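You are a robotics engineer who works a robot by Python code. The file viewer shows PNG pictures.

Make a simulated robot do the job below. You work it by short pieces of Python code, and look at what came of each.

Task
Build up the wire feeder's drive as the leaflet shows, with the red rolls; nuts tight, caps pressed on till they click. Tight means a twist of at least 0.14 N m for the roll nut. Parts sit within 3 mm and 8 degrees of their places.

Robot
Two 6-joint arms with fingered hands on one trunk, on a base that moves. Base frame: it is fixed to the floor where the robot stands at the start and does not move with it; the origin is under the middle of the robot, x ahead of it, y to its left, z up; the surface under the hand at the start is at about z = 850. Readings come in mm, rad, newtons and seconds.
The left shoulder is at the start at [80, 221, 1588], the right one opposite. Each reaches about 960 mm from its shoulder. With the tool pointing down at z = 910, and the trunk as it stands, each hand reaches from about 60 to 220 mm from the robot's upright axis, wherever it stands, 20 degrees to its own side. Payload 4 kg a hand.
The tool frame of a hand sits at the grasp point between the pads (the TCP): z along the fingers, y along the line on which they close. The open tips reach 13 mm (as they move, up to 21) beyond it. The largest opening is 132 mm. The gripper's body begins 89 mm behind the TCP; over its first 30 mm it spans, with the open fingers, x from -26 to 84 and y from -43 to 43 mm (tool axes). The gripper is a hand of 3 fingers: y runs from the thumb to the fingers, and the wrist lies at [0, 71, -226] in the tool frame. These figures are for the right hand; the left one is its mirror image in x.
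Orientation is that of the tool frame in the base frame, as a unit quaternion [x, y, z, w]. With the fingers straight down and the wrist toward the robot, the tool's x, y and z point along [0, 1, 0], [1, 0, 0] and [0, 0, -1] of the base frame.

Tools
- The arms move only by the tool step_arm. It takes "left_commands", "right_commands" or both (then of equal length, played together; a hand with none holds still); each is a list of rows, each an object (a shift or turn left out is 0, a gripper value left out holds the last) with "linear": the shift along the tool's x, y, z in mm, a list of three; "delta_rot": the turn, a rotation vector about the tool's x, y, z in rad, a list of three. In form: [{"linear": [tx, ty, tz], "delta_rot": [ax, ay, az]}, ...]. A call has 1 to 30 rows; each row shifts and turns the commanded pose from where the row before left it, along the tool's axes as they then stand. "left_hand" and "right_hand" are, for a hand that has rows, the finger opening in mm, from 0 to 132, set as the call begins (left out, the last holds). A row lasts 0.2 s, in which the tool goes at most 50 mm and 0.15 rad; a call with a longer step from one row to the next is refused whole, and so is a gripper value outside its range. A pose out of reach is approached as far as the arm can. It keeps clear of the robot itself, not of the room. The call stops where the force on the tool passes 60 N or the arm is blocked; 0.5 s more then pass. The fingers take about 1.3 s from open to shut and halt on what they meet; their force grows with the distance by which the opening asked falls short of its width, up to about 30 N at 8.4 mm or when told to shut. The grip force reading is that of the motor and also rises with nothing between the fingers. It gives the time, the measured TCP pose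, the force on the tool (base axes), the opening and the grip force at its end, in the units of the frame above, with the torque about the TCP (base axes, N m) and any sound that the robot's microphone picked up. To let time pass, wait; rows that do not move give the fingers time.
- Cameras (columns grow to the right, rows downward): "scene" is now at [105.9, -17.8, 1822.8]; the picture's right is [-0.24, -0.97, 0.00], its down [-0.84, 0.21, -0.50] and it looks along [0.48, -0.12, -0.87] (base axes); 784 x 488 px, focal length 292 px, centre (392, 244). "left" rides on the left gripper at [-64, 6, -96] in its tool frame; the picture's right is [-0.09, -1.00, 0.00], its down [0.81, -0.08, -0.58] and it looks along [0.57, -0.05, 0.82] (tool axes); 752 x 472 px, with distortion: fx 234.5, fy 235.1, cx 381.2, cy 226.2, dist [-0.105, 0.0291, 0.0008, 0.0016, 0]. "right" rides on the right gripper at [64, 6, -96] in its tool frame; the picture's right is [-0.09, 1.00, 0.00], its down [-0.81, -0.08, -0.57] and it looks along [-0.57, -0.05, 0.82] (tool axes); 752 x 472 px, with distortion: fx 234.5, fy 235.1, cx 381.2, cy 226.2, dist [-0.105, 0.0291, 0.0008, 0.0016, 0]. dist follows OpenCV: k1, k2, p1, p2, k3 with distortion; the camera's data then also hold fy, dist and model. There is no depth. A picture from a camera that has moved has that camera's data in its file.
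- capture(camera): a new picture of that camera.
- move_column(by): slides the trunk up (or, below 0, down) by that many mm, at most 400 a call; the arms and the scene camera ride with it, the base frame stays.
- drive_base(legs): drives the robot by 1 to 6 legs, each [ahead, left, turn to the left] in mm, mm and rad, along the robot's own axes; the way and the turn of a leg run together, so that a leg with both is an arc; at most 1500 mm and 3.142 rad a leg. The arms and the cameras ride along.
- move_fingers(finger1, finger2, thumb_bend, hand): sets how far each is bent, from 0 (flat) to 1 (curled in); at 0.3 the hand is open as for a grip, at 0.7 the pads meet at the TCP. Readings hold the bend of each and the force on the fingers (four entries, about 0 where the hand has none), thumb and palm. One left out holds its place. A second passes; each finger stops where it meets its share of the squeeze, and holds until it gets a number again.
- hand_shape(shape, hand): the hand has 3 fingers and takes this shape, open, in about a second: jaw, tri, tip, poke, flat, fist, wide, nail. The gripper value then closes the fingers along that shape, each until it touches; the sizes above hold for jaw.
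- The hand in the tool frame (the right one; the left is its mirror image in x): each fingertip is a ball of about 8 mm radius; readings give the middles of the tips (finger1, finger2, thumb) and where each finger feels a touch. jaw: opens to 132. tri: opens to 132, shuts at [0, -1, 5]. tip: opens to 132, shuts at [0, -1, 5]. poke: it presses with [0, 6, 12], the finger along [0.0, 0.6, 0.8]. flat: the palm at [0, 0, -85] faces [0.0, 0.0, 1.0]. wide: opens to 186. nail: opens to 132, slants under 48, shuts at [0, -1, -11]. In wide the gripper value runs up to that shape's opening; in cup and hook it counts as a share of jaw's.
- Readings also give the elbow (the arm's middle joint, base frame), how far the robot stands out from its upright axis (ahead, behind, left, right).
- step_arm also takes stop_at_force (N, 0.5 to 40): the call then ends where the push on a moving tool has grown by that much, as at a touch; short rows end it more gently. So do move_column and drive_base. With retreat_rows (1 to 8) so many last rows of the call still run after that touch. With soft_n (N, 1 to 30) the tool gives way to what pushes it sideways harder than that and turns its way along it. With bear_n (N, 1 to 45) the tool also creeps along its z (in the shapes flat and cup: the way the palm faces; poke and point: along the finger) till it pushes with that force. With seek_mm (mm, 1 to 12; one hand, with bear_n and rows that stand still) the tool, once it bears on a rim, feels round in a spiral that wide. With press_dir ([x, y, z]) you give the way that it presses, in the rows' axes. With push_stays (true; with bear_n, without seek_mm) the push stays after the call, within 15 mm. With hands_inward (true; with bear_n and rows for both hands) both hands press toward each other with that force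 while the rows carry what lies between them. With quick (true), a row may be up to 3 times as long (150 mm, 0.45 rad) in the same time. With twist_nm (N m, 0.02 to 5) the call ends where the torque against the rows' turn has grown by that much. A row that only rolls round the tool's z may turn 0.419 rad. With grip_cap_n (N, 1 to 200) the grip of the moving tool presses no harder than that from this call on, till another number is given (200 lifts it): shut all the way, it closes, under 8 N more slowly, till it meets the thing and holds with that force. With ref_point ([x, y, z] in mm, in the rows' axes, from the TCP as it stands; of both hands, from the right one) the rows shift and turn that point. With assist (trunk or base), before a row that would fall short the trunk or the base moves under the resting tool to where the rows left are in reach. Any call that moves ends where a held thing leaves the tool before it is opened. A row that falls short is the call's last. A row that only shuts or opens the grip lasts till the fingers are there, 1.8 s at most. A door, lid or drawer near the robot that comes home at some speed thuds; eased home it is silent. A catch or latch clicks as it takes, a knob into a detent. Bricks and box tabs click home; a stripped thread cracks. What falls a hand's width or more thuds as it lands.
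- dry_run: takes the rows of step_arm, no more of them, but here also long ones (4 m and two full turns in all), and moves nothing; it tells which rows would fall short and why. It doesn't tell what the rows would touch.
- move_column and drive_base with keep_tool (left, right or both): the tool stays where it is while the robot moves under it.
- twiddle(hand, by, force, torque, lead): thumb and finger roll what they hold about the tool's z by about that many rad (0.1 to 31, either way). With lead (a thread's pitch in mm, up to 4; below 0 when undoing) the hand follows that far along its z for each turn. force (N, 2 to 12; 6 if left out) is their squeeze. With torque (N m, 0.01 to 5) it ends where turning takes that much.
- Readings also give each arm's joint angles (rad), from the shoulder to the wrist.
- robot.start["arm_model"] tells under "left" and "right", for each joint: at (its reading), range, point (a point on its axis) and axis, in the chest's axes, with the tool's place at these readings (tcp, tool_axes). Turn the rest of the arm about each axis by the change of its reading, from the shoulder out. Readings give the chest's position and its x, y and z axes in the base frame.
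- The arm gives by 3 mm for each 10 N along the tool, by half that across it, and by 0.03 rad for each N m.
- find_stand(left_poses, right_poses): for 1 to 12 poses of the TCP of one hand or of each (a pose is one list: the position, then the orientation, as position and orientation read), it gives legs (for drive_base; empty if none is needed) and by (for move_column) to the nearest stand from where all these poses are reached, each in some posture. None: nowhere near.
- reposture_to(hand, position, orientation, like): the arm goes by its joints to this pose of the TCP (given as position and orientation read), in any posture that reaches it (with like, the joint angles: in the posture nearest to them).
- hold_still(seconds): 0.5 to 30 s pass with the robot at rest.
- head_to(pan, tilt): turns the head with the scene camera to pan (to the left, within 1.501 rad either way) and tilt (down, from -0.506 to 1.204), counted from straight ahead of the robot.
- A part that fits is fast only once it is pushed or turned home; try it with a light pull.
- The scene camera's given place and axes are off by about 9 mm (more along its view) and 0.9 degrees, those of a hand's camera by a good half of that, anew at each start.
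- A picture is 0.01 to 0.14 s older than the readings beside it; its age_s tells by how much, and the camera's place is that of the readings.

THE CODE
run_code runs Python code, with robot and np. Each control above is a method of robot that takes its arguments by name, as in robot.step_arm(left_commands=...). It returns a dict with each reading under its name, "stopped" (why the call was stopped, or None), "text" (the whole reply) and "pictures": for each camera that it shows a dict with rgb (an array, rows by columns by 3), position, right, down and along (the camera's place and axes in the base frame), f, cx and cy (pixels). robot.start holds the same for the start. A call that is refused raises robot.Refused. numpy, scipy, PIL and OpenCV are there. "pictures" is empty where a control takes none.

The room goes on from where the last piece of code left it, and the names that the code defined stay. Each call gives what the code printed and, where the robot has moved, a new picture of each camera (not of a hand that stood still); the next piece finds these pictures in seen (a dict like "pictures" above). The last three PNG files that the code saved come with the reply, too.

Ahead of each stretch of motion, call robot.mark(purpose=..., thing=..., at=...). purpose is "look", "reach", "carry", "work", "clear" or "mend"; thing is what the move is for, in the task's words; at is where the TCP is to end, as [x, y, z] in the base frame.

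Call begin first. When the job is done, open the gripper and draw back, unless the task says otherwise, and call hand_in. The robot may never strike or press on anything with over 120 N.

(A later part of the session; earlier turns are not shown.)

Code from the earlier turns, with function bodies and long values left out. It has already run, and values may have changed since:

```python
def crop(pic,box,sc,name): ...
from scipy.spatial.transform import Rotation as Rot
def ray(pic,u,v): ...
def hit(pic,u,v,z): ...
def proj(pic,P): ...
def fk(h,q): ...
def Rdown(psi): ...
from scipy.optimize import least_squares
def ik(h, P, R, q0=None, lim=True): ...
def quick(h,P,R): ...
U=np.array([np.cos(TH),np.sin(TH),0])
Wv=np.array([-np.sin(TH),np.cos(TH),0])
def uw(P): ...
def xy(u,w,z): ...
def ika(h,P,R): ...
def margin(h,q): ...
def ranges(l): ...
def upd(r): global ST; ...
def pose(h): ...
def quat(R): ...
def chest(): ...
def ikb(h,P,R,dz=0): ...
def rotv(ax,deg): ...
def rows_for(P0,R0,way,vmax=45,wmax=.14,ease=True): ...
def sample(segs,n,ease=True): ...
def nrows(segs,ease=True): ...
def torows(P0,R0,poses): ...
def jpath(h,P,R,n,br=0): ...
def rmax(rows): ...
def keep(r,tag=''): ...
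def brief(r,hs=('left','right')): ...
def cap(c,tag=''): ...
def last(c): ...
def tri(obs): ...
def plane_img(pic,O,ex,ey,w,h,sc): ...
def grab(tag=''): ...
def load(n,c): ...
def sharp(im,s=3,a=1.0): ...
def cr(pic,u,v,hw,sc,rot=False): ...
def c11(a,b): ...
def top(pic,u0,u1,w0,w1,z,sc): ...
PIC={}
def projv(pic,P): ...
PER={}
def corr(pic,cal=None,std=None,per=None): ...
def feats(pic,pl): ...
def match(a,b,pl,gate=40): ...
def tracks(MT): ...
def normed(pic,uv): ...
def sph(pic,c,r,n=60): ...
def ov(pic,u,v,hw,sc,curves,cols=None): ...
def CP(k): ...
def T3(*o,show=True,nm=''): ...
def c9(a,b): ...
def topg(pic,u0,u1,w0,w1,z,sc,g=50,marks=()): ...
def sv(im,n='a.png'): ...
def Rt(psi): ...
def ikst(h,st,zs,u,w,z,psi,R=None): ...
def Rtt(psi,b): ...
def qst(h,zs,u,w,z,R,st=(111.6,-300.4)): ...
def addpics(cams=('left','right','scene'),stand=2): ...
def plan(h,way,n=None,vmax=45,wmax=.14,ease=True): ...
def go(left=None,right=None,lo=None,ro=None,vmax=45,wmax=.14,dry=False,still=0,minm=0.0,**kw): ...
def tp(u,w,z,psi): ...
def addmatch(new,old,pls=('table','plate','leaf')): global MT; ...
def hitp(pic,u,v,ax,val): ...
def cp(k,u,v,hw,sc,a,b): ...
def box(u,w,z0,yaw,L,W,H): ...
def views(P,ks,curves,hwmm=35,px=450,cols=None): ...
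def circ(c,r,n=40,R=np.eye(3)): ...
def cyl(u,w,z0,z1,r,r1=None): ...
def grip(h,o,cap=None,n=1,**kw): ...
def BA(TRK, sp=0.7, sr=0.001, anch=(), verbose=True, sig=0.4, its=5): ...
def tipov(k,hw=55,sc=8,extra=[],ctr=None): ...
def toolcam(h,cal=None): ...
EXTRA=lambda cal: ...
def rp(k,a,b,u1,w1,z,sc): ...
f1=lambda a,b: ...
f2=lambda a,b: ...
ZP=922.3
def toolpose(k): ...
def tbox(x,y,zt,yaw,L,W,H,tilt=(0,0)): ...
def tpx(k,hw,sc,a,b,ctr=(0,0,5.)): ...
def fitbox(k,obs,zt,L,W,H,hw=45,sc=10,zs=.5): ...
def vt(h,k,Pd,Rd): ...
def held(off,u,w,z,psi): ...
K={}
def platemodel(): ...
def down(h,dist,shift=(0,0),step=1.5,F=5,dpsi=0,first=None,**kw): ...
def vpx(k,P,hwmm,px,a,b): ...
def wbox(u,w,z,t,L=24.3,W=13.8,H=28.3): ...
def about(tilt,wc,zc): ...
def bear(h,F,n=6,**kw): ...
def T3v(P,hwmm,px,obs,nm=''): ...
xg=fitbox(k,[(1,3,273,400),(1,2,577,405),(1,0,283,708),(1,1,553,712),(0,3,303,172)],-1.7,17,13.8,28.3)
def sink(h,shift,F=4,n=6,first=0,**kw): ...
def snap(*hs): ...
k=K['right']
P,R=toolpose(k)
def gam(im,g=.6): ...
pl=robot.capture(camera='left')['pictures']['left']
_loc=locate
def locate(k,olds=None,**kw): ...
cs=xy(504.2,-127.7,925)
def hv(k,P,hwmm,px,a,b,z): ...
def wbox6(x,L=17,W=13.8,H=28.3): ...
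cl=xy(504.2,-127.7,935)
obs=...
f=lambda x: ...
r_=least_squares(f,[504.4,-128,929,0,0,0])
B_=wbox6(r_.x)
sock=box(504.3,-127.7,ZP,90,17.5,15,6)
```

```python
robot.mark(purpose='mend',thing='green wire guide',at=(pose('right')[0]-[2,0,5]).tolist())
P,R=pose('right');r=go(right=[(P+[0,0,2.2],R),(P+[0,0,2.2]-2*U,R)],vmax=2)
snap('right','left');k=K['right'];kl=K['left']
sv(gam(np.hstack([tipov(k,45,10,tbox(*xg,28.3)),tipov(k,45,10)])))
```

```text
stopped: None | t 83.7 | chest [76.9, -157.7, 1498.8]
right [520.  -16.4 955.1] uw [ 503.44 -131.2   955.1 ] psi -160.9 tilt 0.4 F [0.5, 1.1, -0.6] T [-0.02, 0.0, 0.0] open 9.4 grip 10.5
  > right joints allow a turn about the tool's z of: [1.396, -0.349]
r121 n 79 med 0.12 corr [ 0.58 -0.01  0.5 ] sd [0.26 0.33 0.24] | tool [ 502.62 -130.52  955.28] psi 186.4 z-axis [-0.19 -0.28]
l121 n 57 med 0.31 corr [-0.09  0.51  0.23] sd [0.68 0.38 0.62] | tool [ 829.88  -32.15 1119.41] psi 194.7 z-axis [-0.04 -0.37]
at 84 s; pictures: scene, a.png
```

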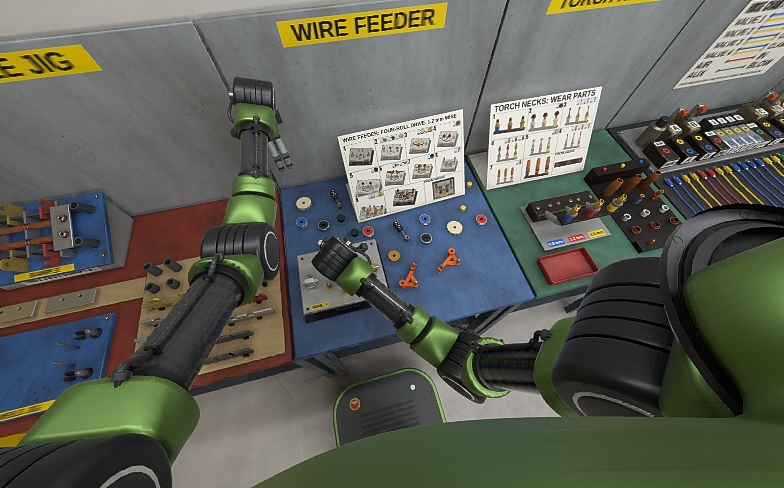

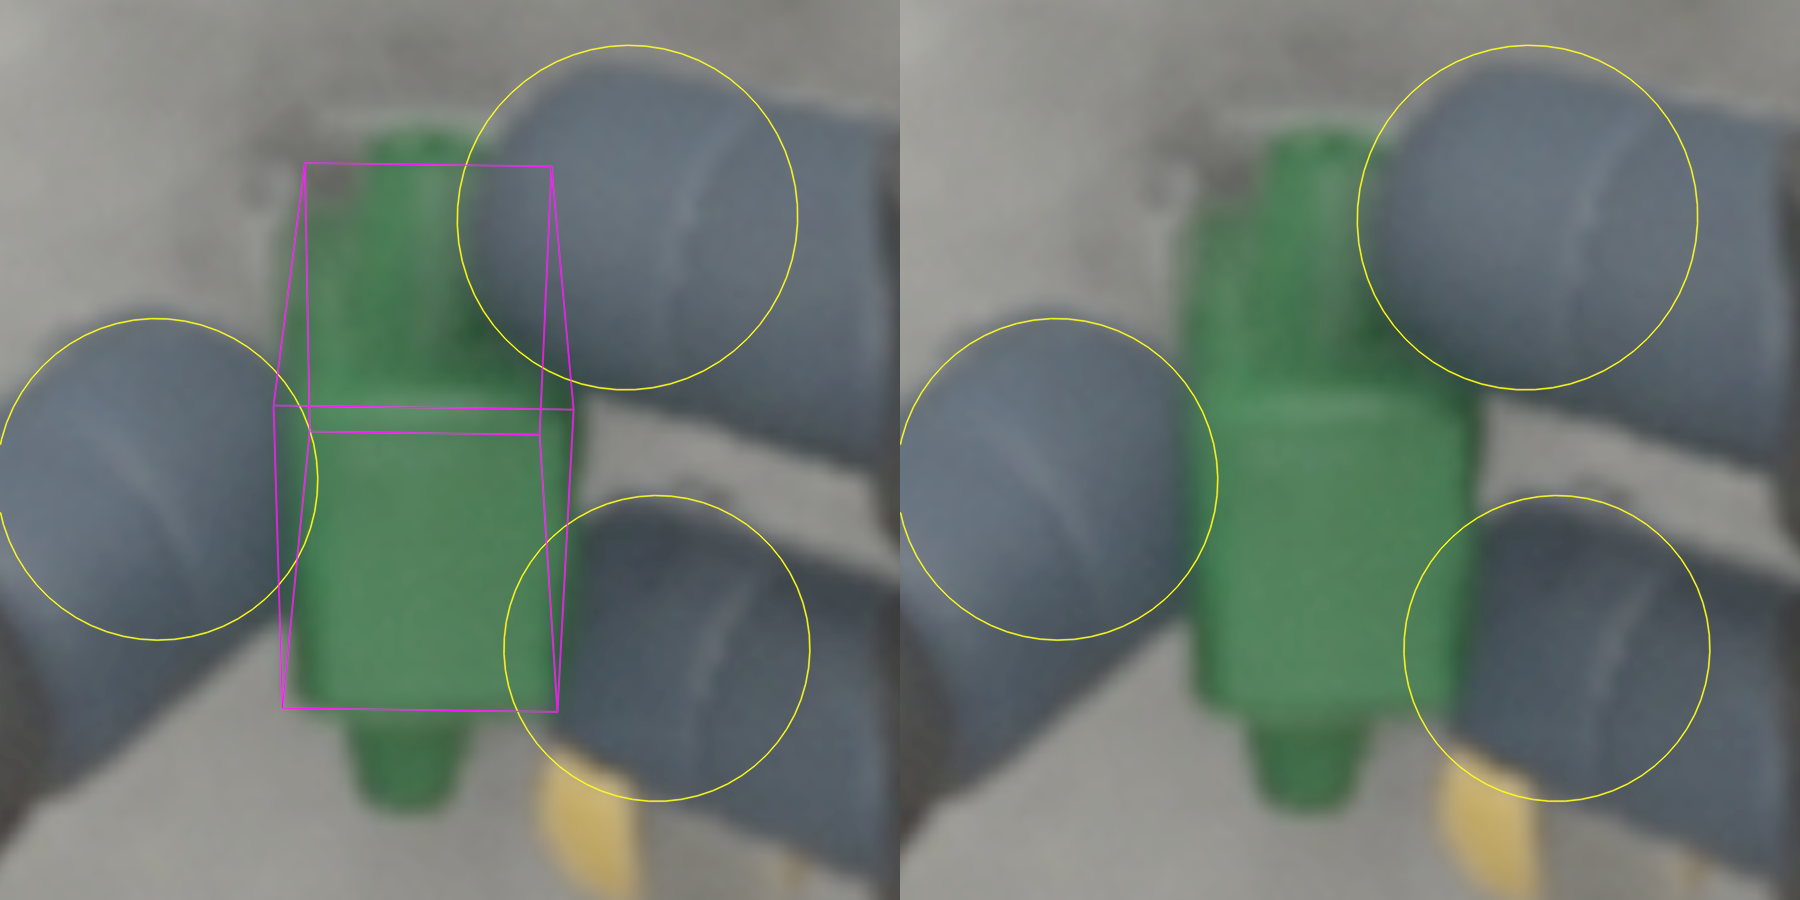

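```python
P,R=pose('right');r=go(right=[(P+[0,0,.8]-1.7*U-.6*Wv,R)],still=1)
snap('right');k=K['right']
sv(gam(np.hstack([tipov(k,45,10),views(cs,[k],box(504.3,-127.3,ZP+6.3,90,19.3,15.3,.1)[:1],22,900)])))
```

```text
stopped: None | t 84.4 | chest [76.8, -157.7, 1498.8]
right [517.7 -17.2 955.9] uw [ 501.02 -131.47  955.9 ] psi -160.9 tilt 0.4 F [0.2, 0.2, 0.2] T [0.0, 0.01, -0.01] open 9.4 grip 10.1
  > right joints allow a turn about the tool's z of: [1.396, -0.349]
r122 n 84 med 0.13 corr [-0.07 -0.48 -0.62] sd [0.28 0.37 0.24] | tool [ 500.74 -132.11  956.27] psi 186.4 z-axis [-0.21 -0.28]
at 84 s; pictures: scene, a.png
```

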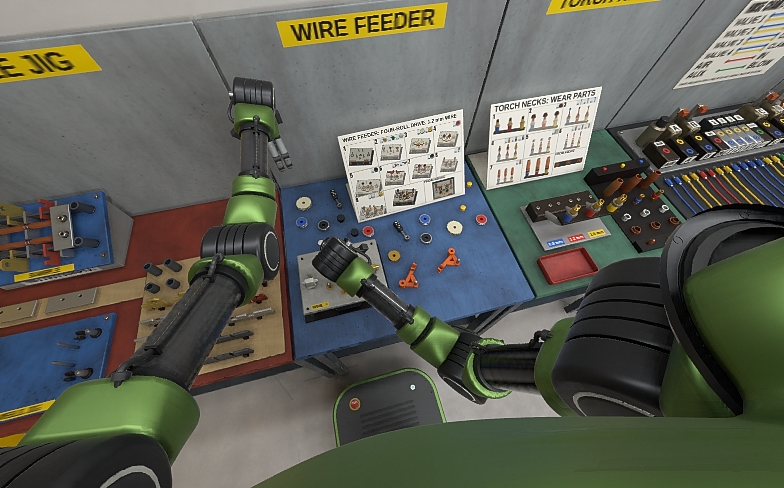

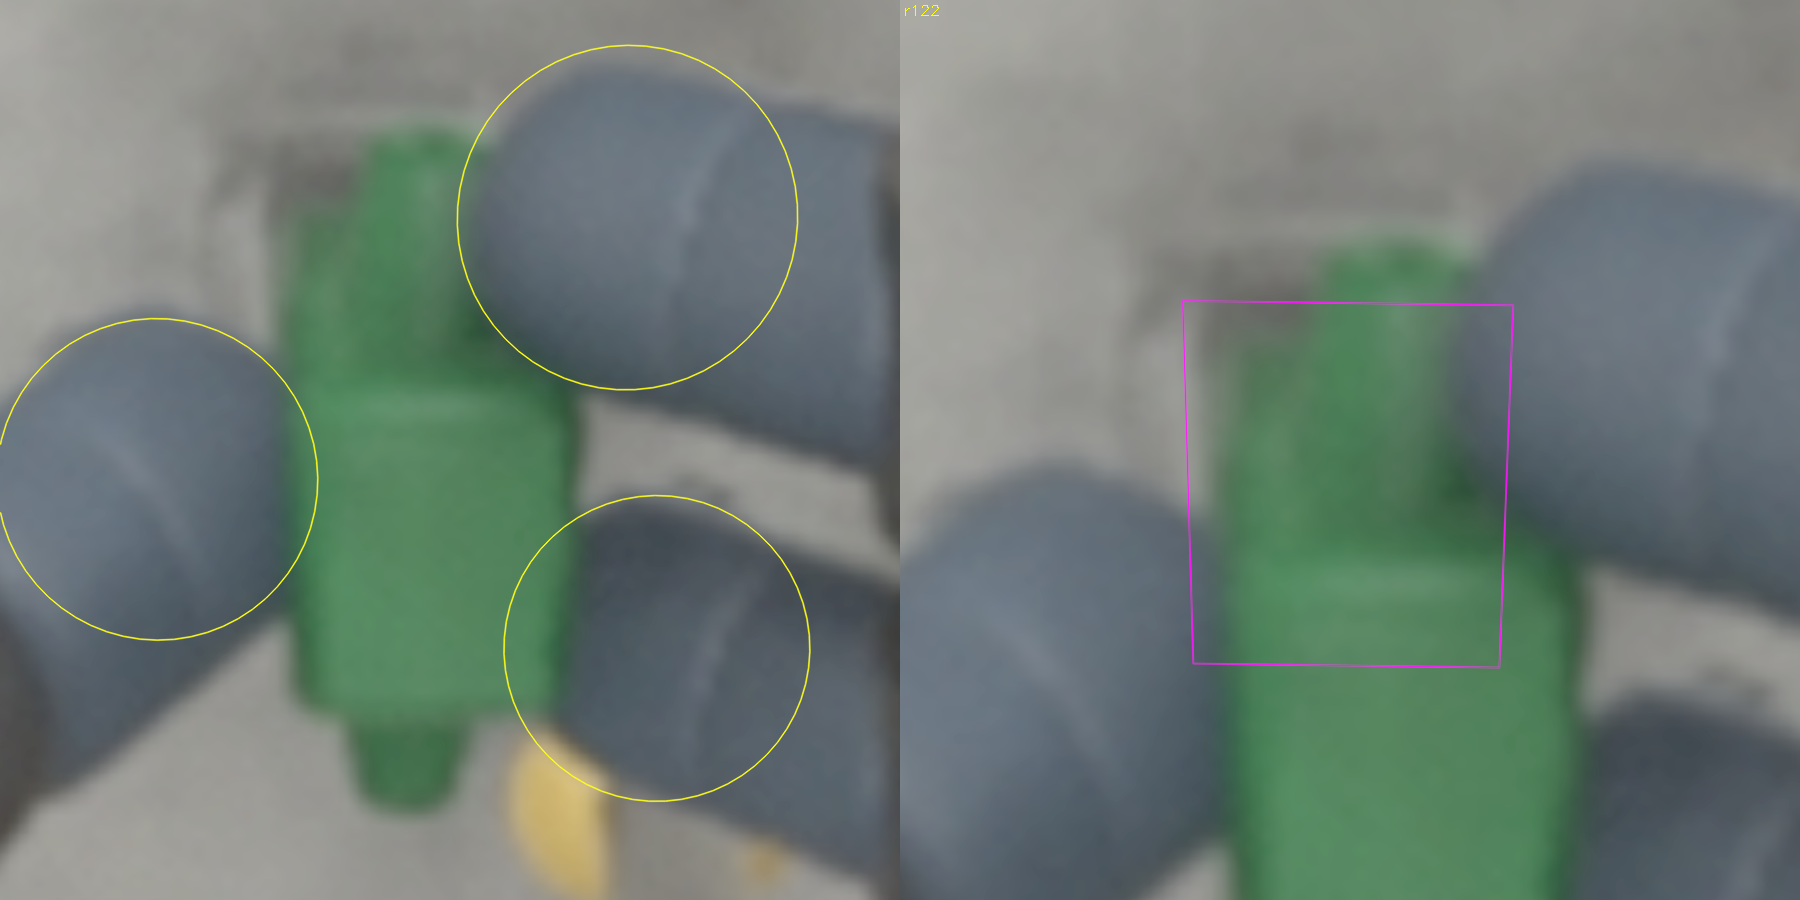

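```python
r=down('right',9.5,(1.2,-0.2),first=0.3,F=3,step=1.2)
snap('right');k=K['right']
sv(gam(np.hstack([tipov(k,45,10),views(cs,[k],box(504.3,-127.3,ZP+6.3,90,19.3,15.3,.1)[:1],22,900)])))
```

```text
stopped: stopped in row 7 (right hand): the force on the tool changed by as much as was asked; the commanded pose now lies on the row's line, as far along as the tool got | t 86.3 | chest [76.9, -157.7, 1498.8]
right [518.3 -18.5 952.4] uw [ 501.32 -132.87  952.4 ] psi -160.9 tilt 0.4 F [0.2, -0.2, 0.9] T [-0.01, 0.0, -0.02] open 10.2 grip 15.0
  > right joints allow a turn about the tool's z of: [1.396, -0.349]
  > stopped in row 7 (right hand): the force on the tool changed by as much as was asked; the commanded pose now lies on the row's line, as far along as the tool got
  sank 3.5 tips [[11.5, 10.0, 4.0], [-12.4, 9.6, 4.0], [0.0, -13.6, 2.4]] ff [6.1, 8.1, 0.1, 0.0, 13.0, 0.0]
r123 n 85 med 0.14 corr [-0.78 -0.09  0.23] sd [0.26 0.37 0.27] | tool [ 501.77 -131.59  953.26] psi 186.3 z-axis [-0.26 -0.24]
at 86 s; pictures: scene, a.png
```

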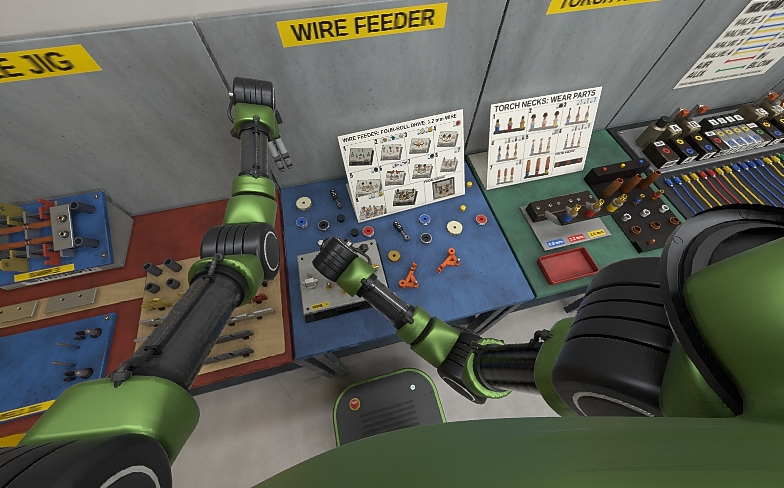

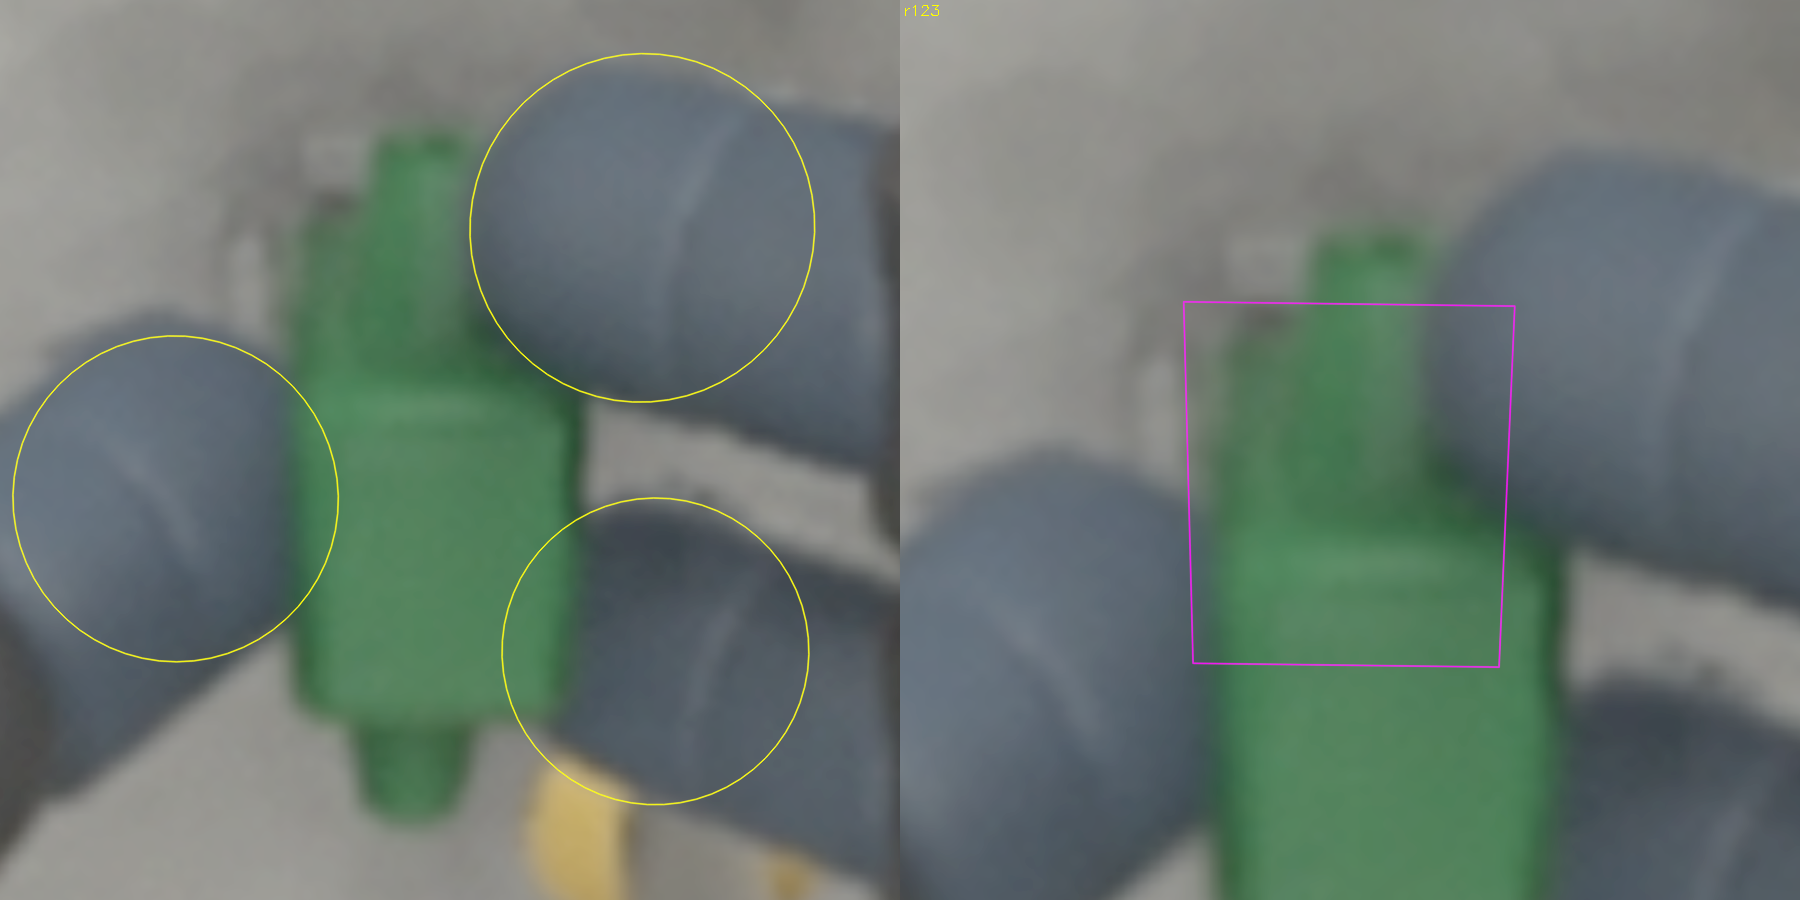

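```python
pl=robot.capture(camera='left')['pictures']['left'];PIC['l123']=dict(pl,cam='left',stand=2);PER['l123']=PER[K['left']]
rim=box(504.3,-127.3,ZP+6.3,90,19.3,15.3,.1)[:1]
sv(gam(np.hstack([views(cl,['l120'],[],30,900),views(cl,['l123'],[],30,900)]),.8))
sv(gam(np.hstack([views(cl,['l117'],[],30,900),views(cl,['l121'],[],30,900)]),.8),'b.png')
del PER['l123']
for kk in('r118','r119','r120','r121','r122','r123'):print(kk,uw(PIC[kk]['P']),uw(toolpose(kk)[0]))
```

```text
r118 [ 502.68 -129.59  956.2 ] [ 502.05 -129.82  957.87]
r119 [ 503.33 -131.69  954.1 ] [ 503.46 -130.33  954.89]
r120 [ 503.52 -132.24  954.2 ] [ 503.84 -130.62  954.85]
r121 [ 503.44 -131.2   955.1 ] [ 502.62 -130.52  955.28]
r122 [ 501.02 -131.47  955.9 ] [ 500.74 -132.11  956.27]
r123 [ 501.32 -132.87  952.4 ] [ 501.77 -131.59  953.26]
at 86 s; pictures: a.png, b.png
```

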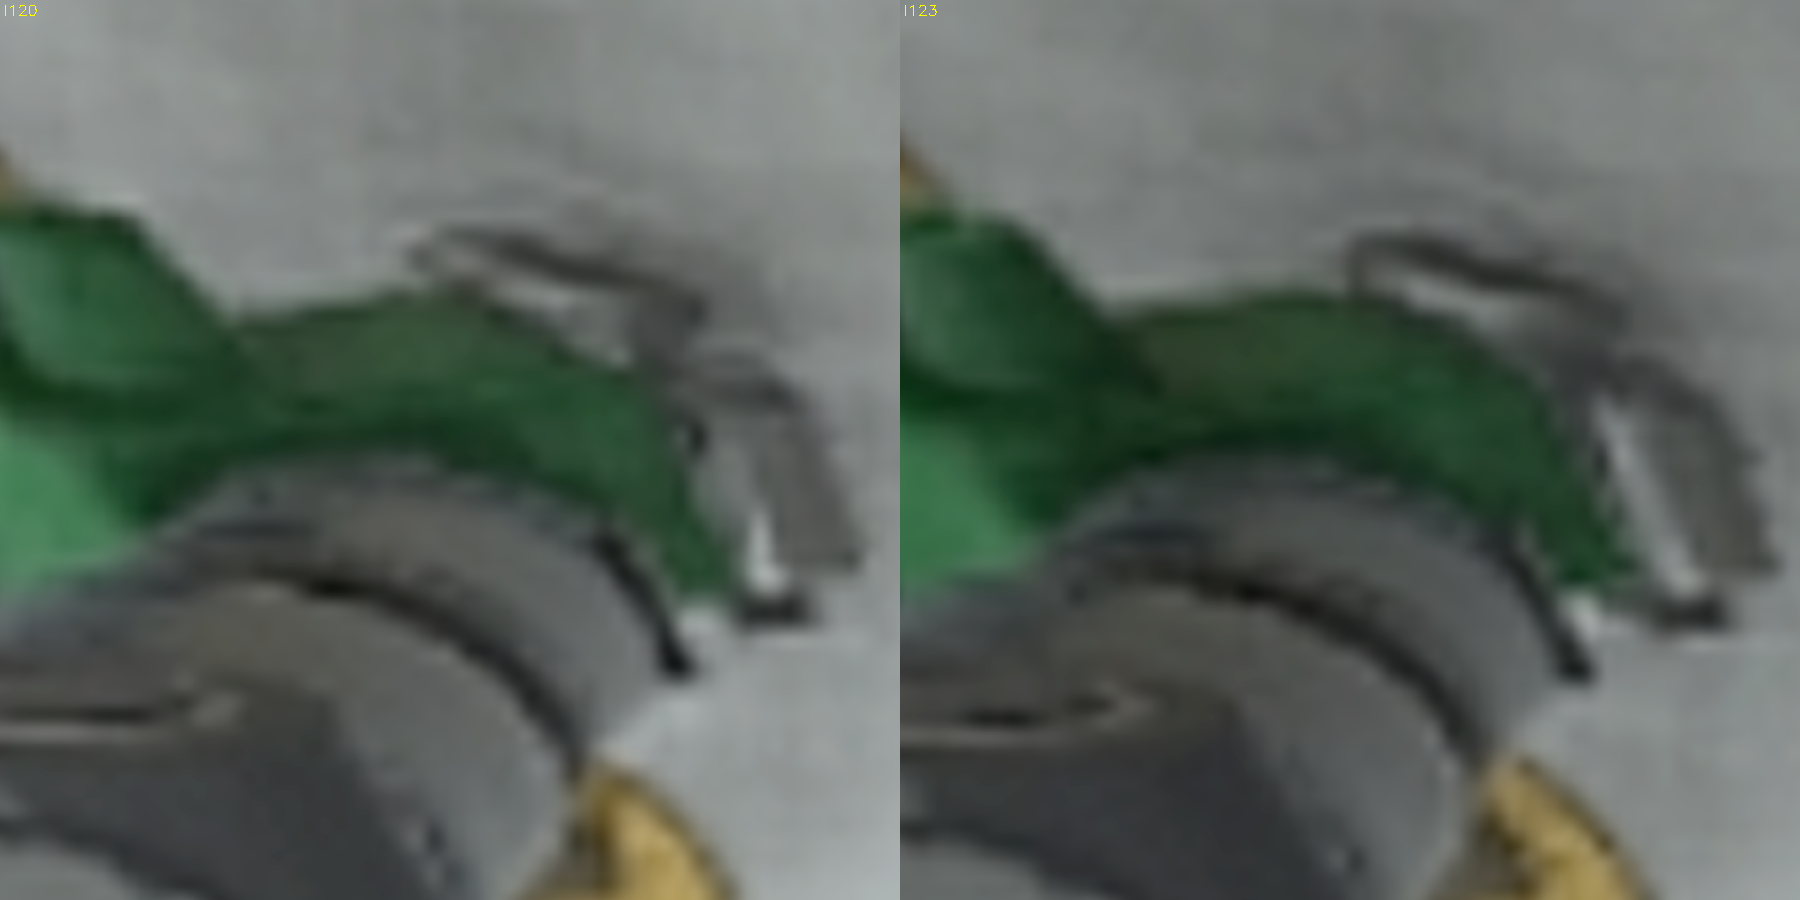

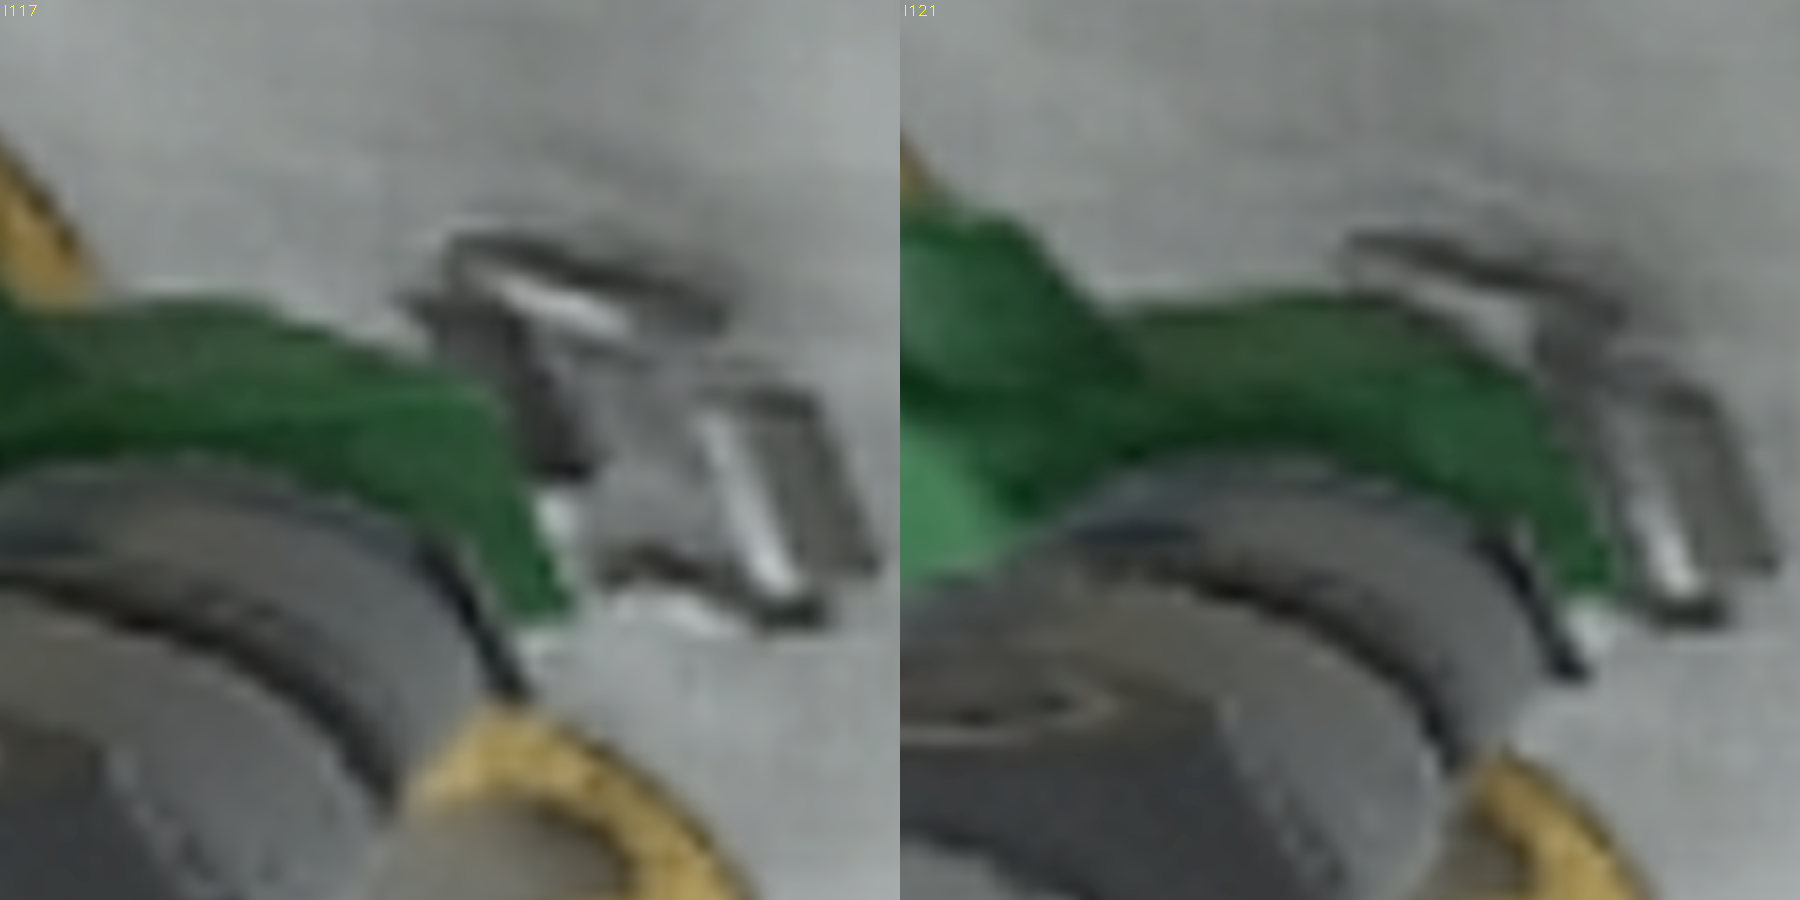

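```python
P,R=pose('right');P1=P+[0,0,1.8];P2=P1-1.7*Wv+.4*U
ps=[(P1,R),(P2,R),(P2,R)]+[(P2-[0,0,1.3*i],R) for i in range(1,9)]
r=keep(robot.step_arm(right_commands=torows(P,R,ps),stop_at_force=3));brief(r,('right',))
snap('right');k=K['right']
sv(gam(np.hstack([tipov(k,45,10),views(cs,[k],rim,22,900)])))
```

```text
stopped: stopped in row 7 (right hand): the force on the tool changed by as much as was asked; the commanded pose now lies on the row's line, as far along as the tool got | t 88.1 | chest [77.2, -157.5, 1498.8]
right [518.8 -19.5 952.9] uw [ 501.59 -133.95  952.9 ] psi -160.9 tilt 0.3 F [-0.5, 0.5, -0.3] T [0.02, 0.02, -0.03] open 9.3 grip 13.7
  > right joints allow a turn about the tool's z of: [1.396, -0.349]
  > stopped in row 7 (right hand): the force on the tool changed by as much as was asked; the commanded pose now lies on the row's line, as far along as the tool got
r124 n 76 med 0.13 corr [ 0.65  0.47 -0.02] sd [0.28 0.33 0.26] | tool [ 502.06 -132.91  954.45] psi 186.4 z-axis [-0.23 -0.29]
at 88 s; pictures: scene, a.png
```

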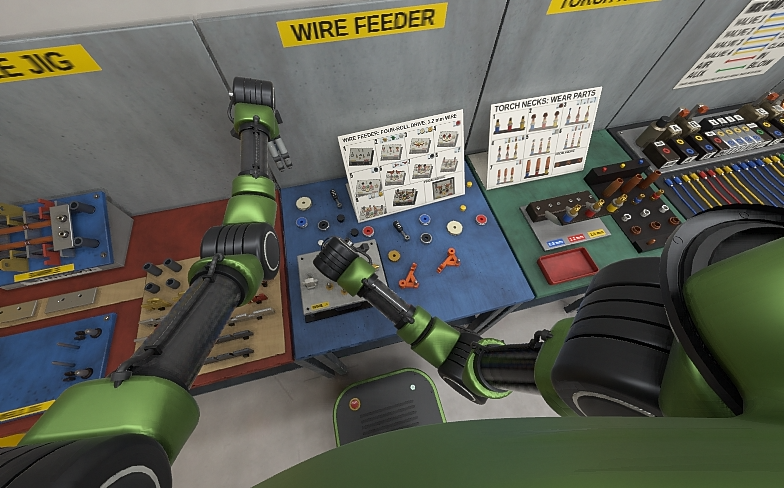

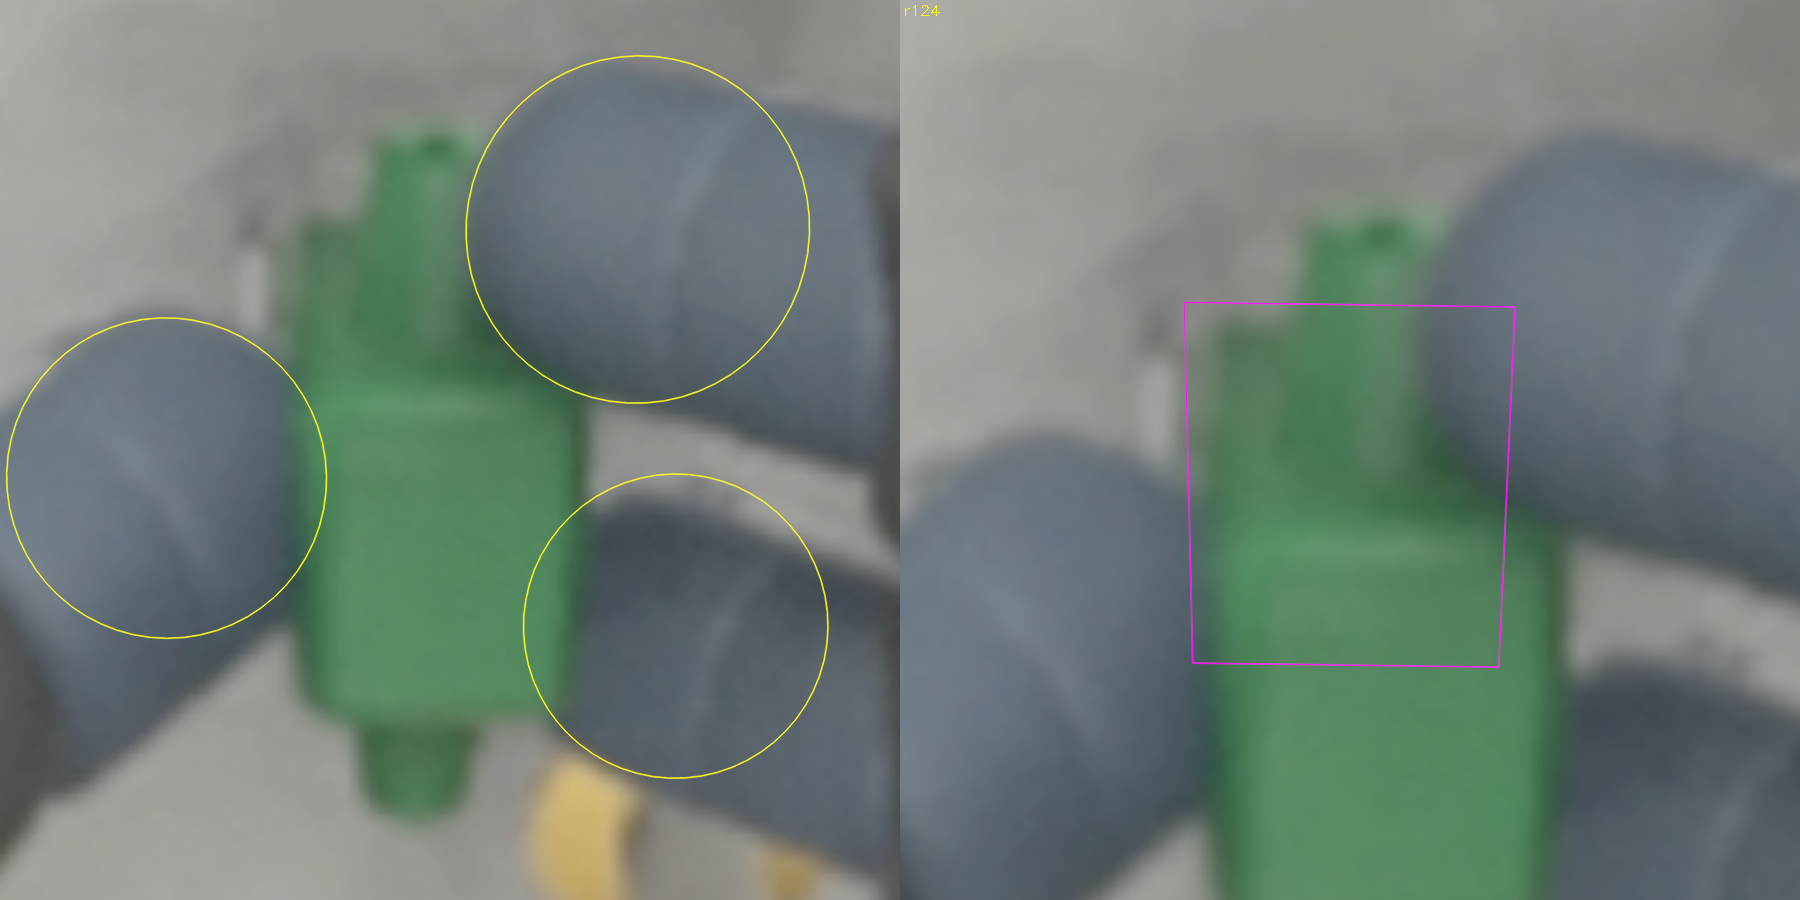

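```python
P,R=pose('right');P2=P+.8*U+[0,0,.3]
ps=[(P2,R),(P2,R)]+[(P2-[0,0,1.2*i],R) for i in range(1,8)]
r=keep(robot.step_arm(right_commands=torows(P,R,ps),stop_at_force=3));brief(r,('right',))
snap('right');k=K['right']
sv(gam(np.hstack([tipov(k,45,10),views(cs,[k],rim,22,900)])))
```

```text
stopped: stopped in row 6 (right hand): the force on the tool changed by as much as was asked; the commanded pose now lies on the row's line, as far along as the tool got | t 89.7 | chest [77.2, -157.7, 1498.8]
right [519.4 -19.3 954.8] uw [ 502.22 -133.89  954.8 ] psi -160.9 tilt 0.4 F [-0.5, -0.7, -0.7] T [0.0, -0.01, -0.01] open 9.4 grip 13.7
  > right joints allow a turn about the tool's z of: [1.396, -0.349]
  > stopped in row 6 (right hand): the force on the tool changed by as much as was asked; the commanded pose now lies on the row's line, as far along as the tool got
r125 n 73 med 0.13 corr [-1.18  0.43  0.12] sd [0.27 0.34 0.26] | tool [ 502.88 -132.55  954.49] psi 186.4 z-axis [-0.25 -0.3 ]
at 90 s; pictures: scene, a.png
```

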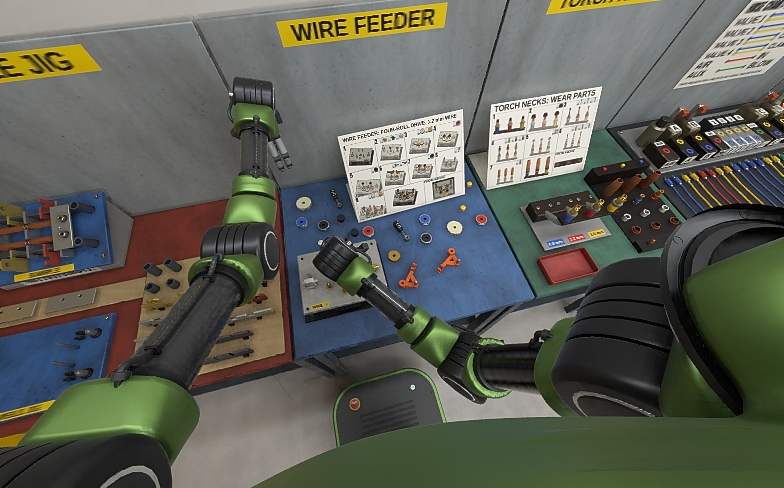

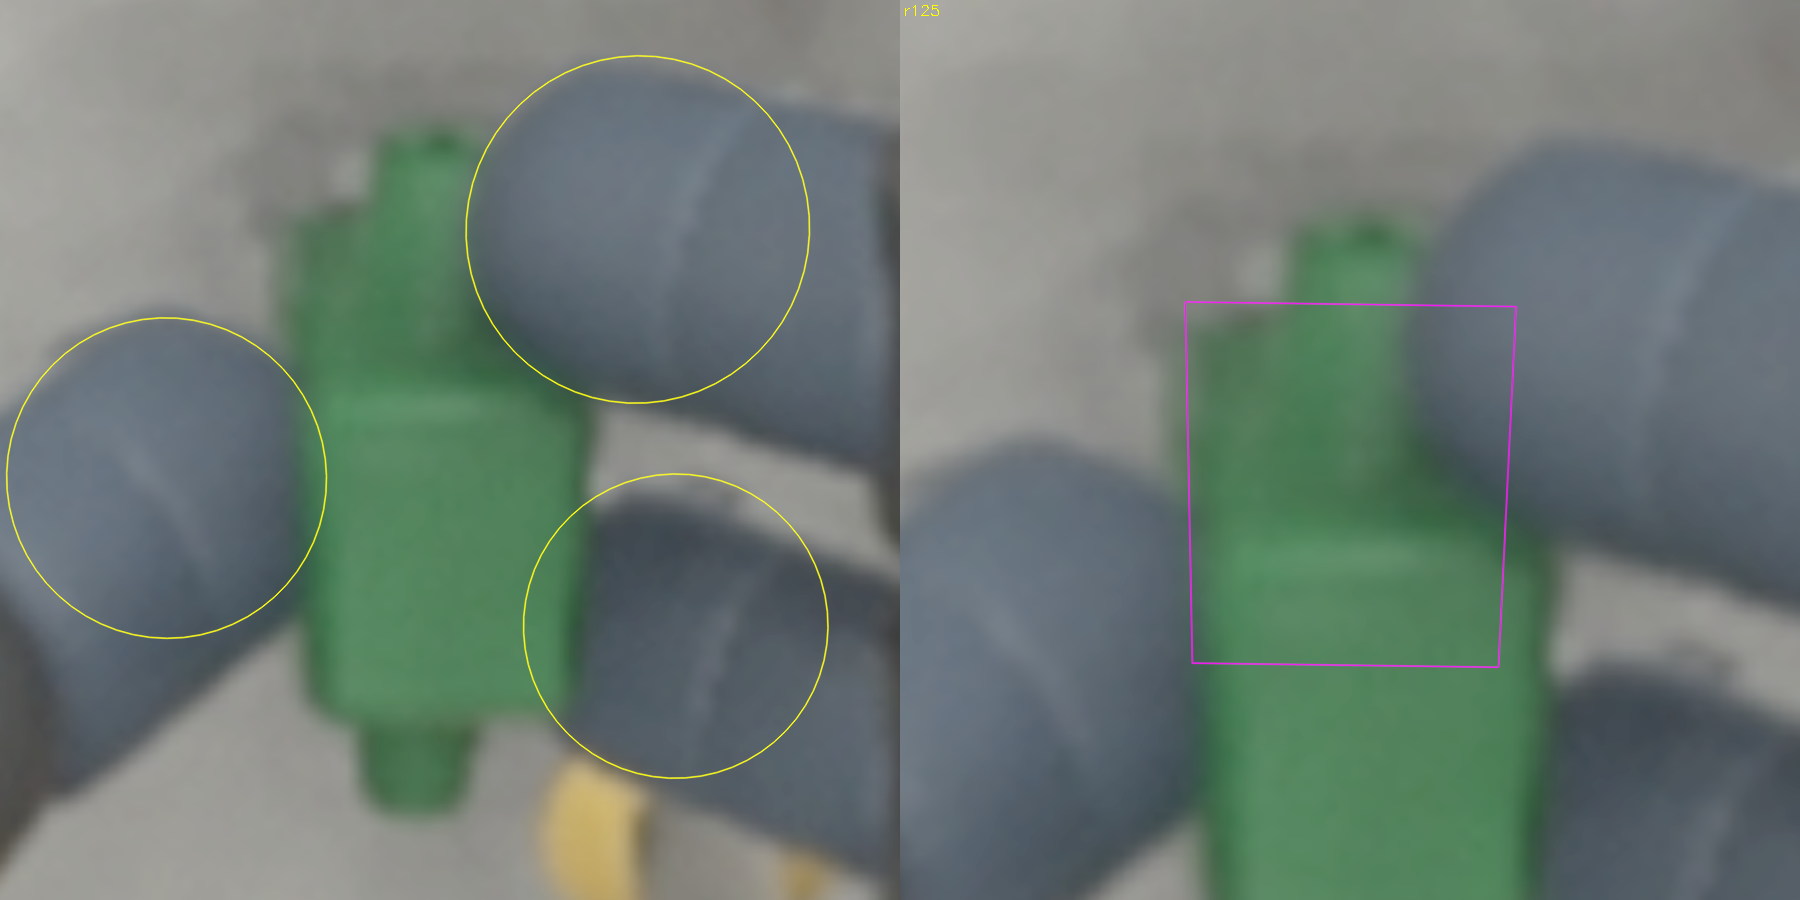

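```python
P,R=pose('right');offv=P-toolpose(K['right'])[0]
def rot_about(PR,pt,ax,deg):
    Q=rotv(ax,deg);return (pt+Q@(PR[0]-pt),Q@PR[1])
w1=rot_about((P-[0,0,.6],R),xy(504.4,-118.2,928.6)+offv,U,6);w2=(w1[0]-1.6*Wv,w1[1]);w3=rot_about(w2,xy(504.4,-137,925.7)+offv,U,-9)
ps=sample(rows_for(P,R,[w1,w2,w3],2.,.035),14,False)
r=keep(robot.step_arm(right_commands=torows(P,R,ps),stop_at_force=5));brief(r,('right',))
snap('right');k=K['right']
sv(gam(np.hstack([tipov(k,45,10),views(cs,[k],rim,22,900)])))
```

```text
stopped: stopped in row 14 (right hand): the force on the tool changed by as much as was asked; the commanded pose now lies on the row's line, as far along as the tool got | t 93.5 | chest [76.6, -157.6, 1498.8]
right [518.8 -19.3 953.3] uw [ 501.63 -133.76  953.3 ] psi -160.4 tilt 2.8 F [-1.2, 1.7, 2.9] T [0.06, 0.0, 0.01] open 10.6 grip 15.4
  > right joints allow a turn about the tool's z of: [1.396, -0.349]
  > stopped in row 14 (right hand): the force on the tool changed by as much as was asked; the commanded pose now lies on the row's line, as far along as the tool got
r126 n 88 med 0.18 corr [-0.17 -0.45 -0.23] sd [0.27 0.36 0.27] | tool [ 502.66 -133.23  954.05] psi 186.8 z-axis [-0.19 -2.8 ]
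at 93 s; pictures: scene, a.png
```

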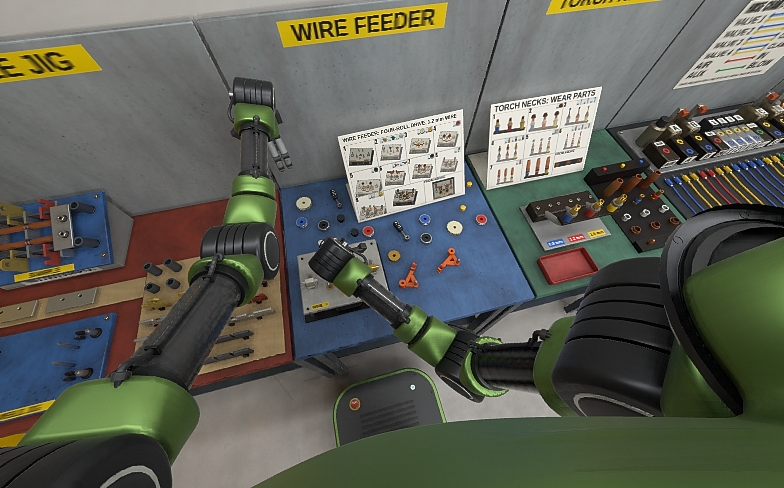

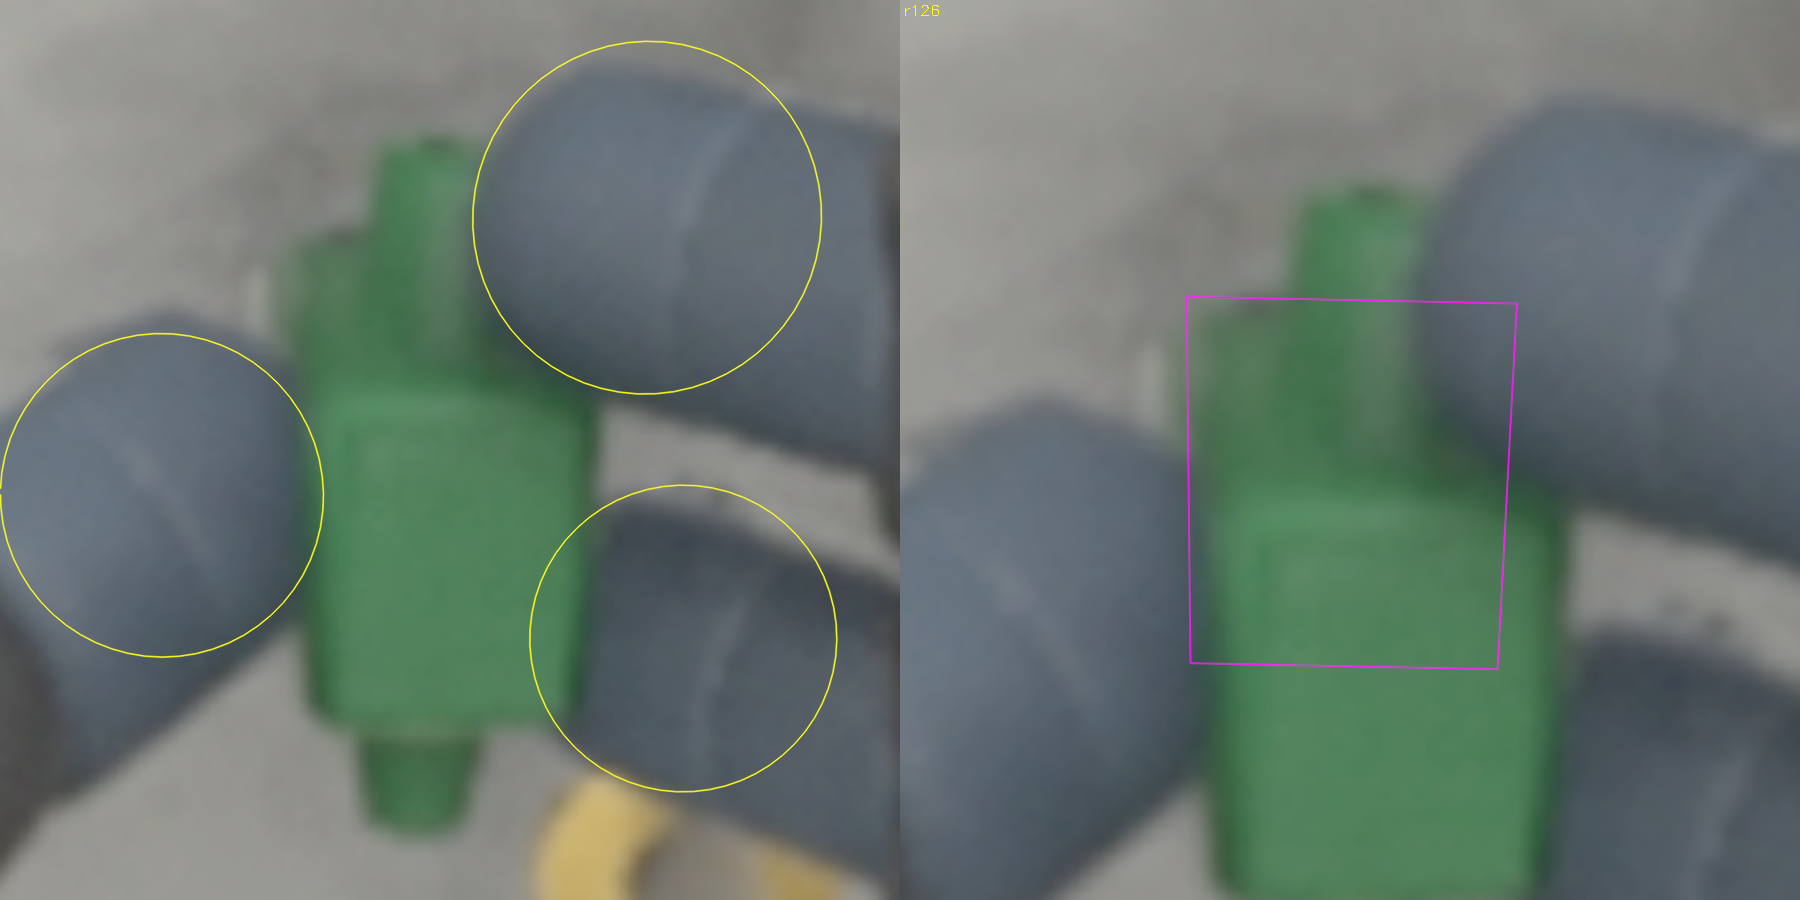

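```python
pl=robot.capture(camera='left')['pictures']['left'];PIC['l126']=dict(pl,cam='left',stand=2);PER['l126']=PER['l121']
def walls(u=504.3,w=-127.3):
    o=[]
    for du,dw,L,W in[(0,10.9,2.5,11.5),(0,-10.9,2.5,11.5),(8.9,0,13,2.5),(-8.9,0,13,2.5)]:o+=box(u+du,w+dw,ZP,90,L,W,6.3)[:2]
    return o
c2=xy(504.2,-127.7,940)
sv(gam(np.hstack([views(c2,['l126'],[],42,900),views(c2,['l117'],walls()+platemodel(),42,900)]),.8))
sv(views(cs,['l112','l115','r108','l11'],walls(),20,470),'b.png')
del PER['l126']
```

```text
at 93 s; pictures: a.png, b.png
```

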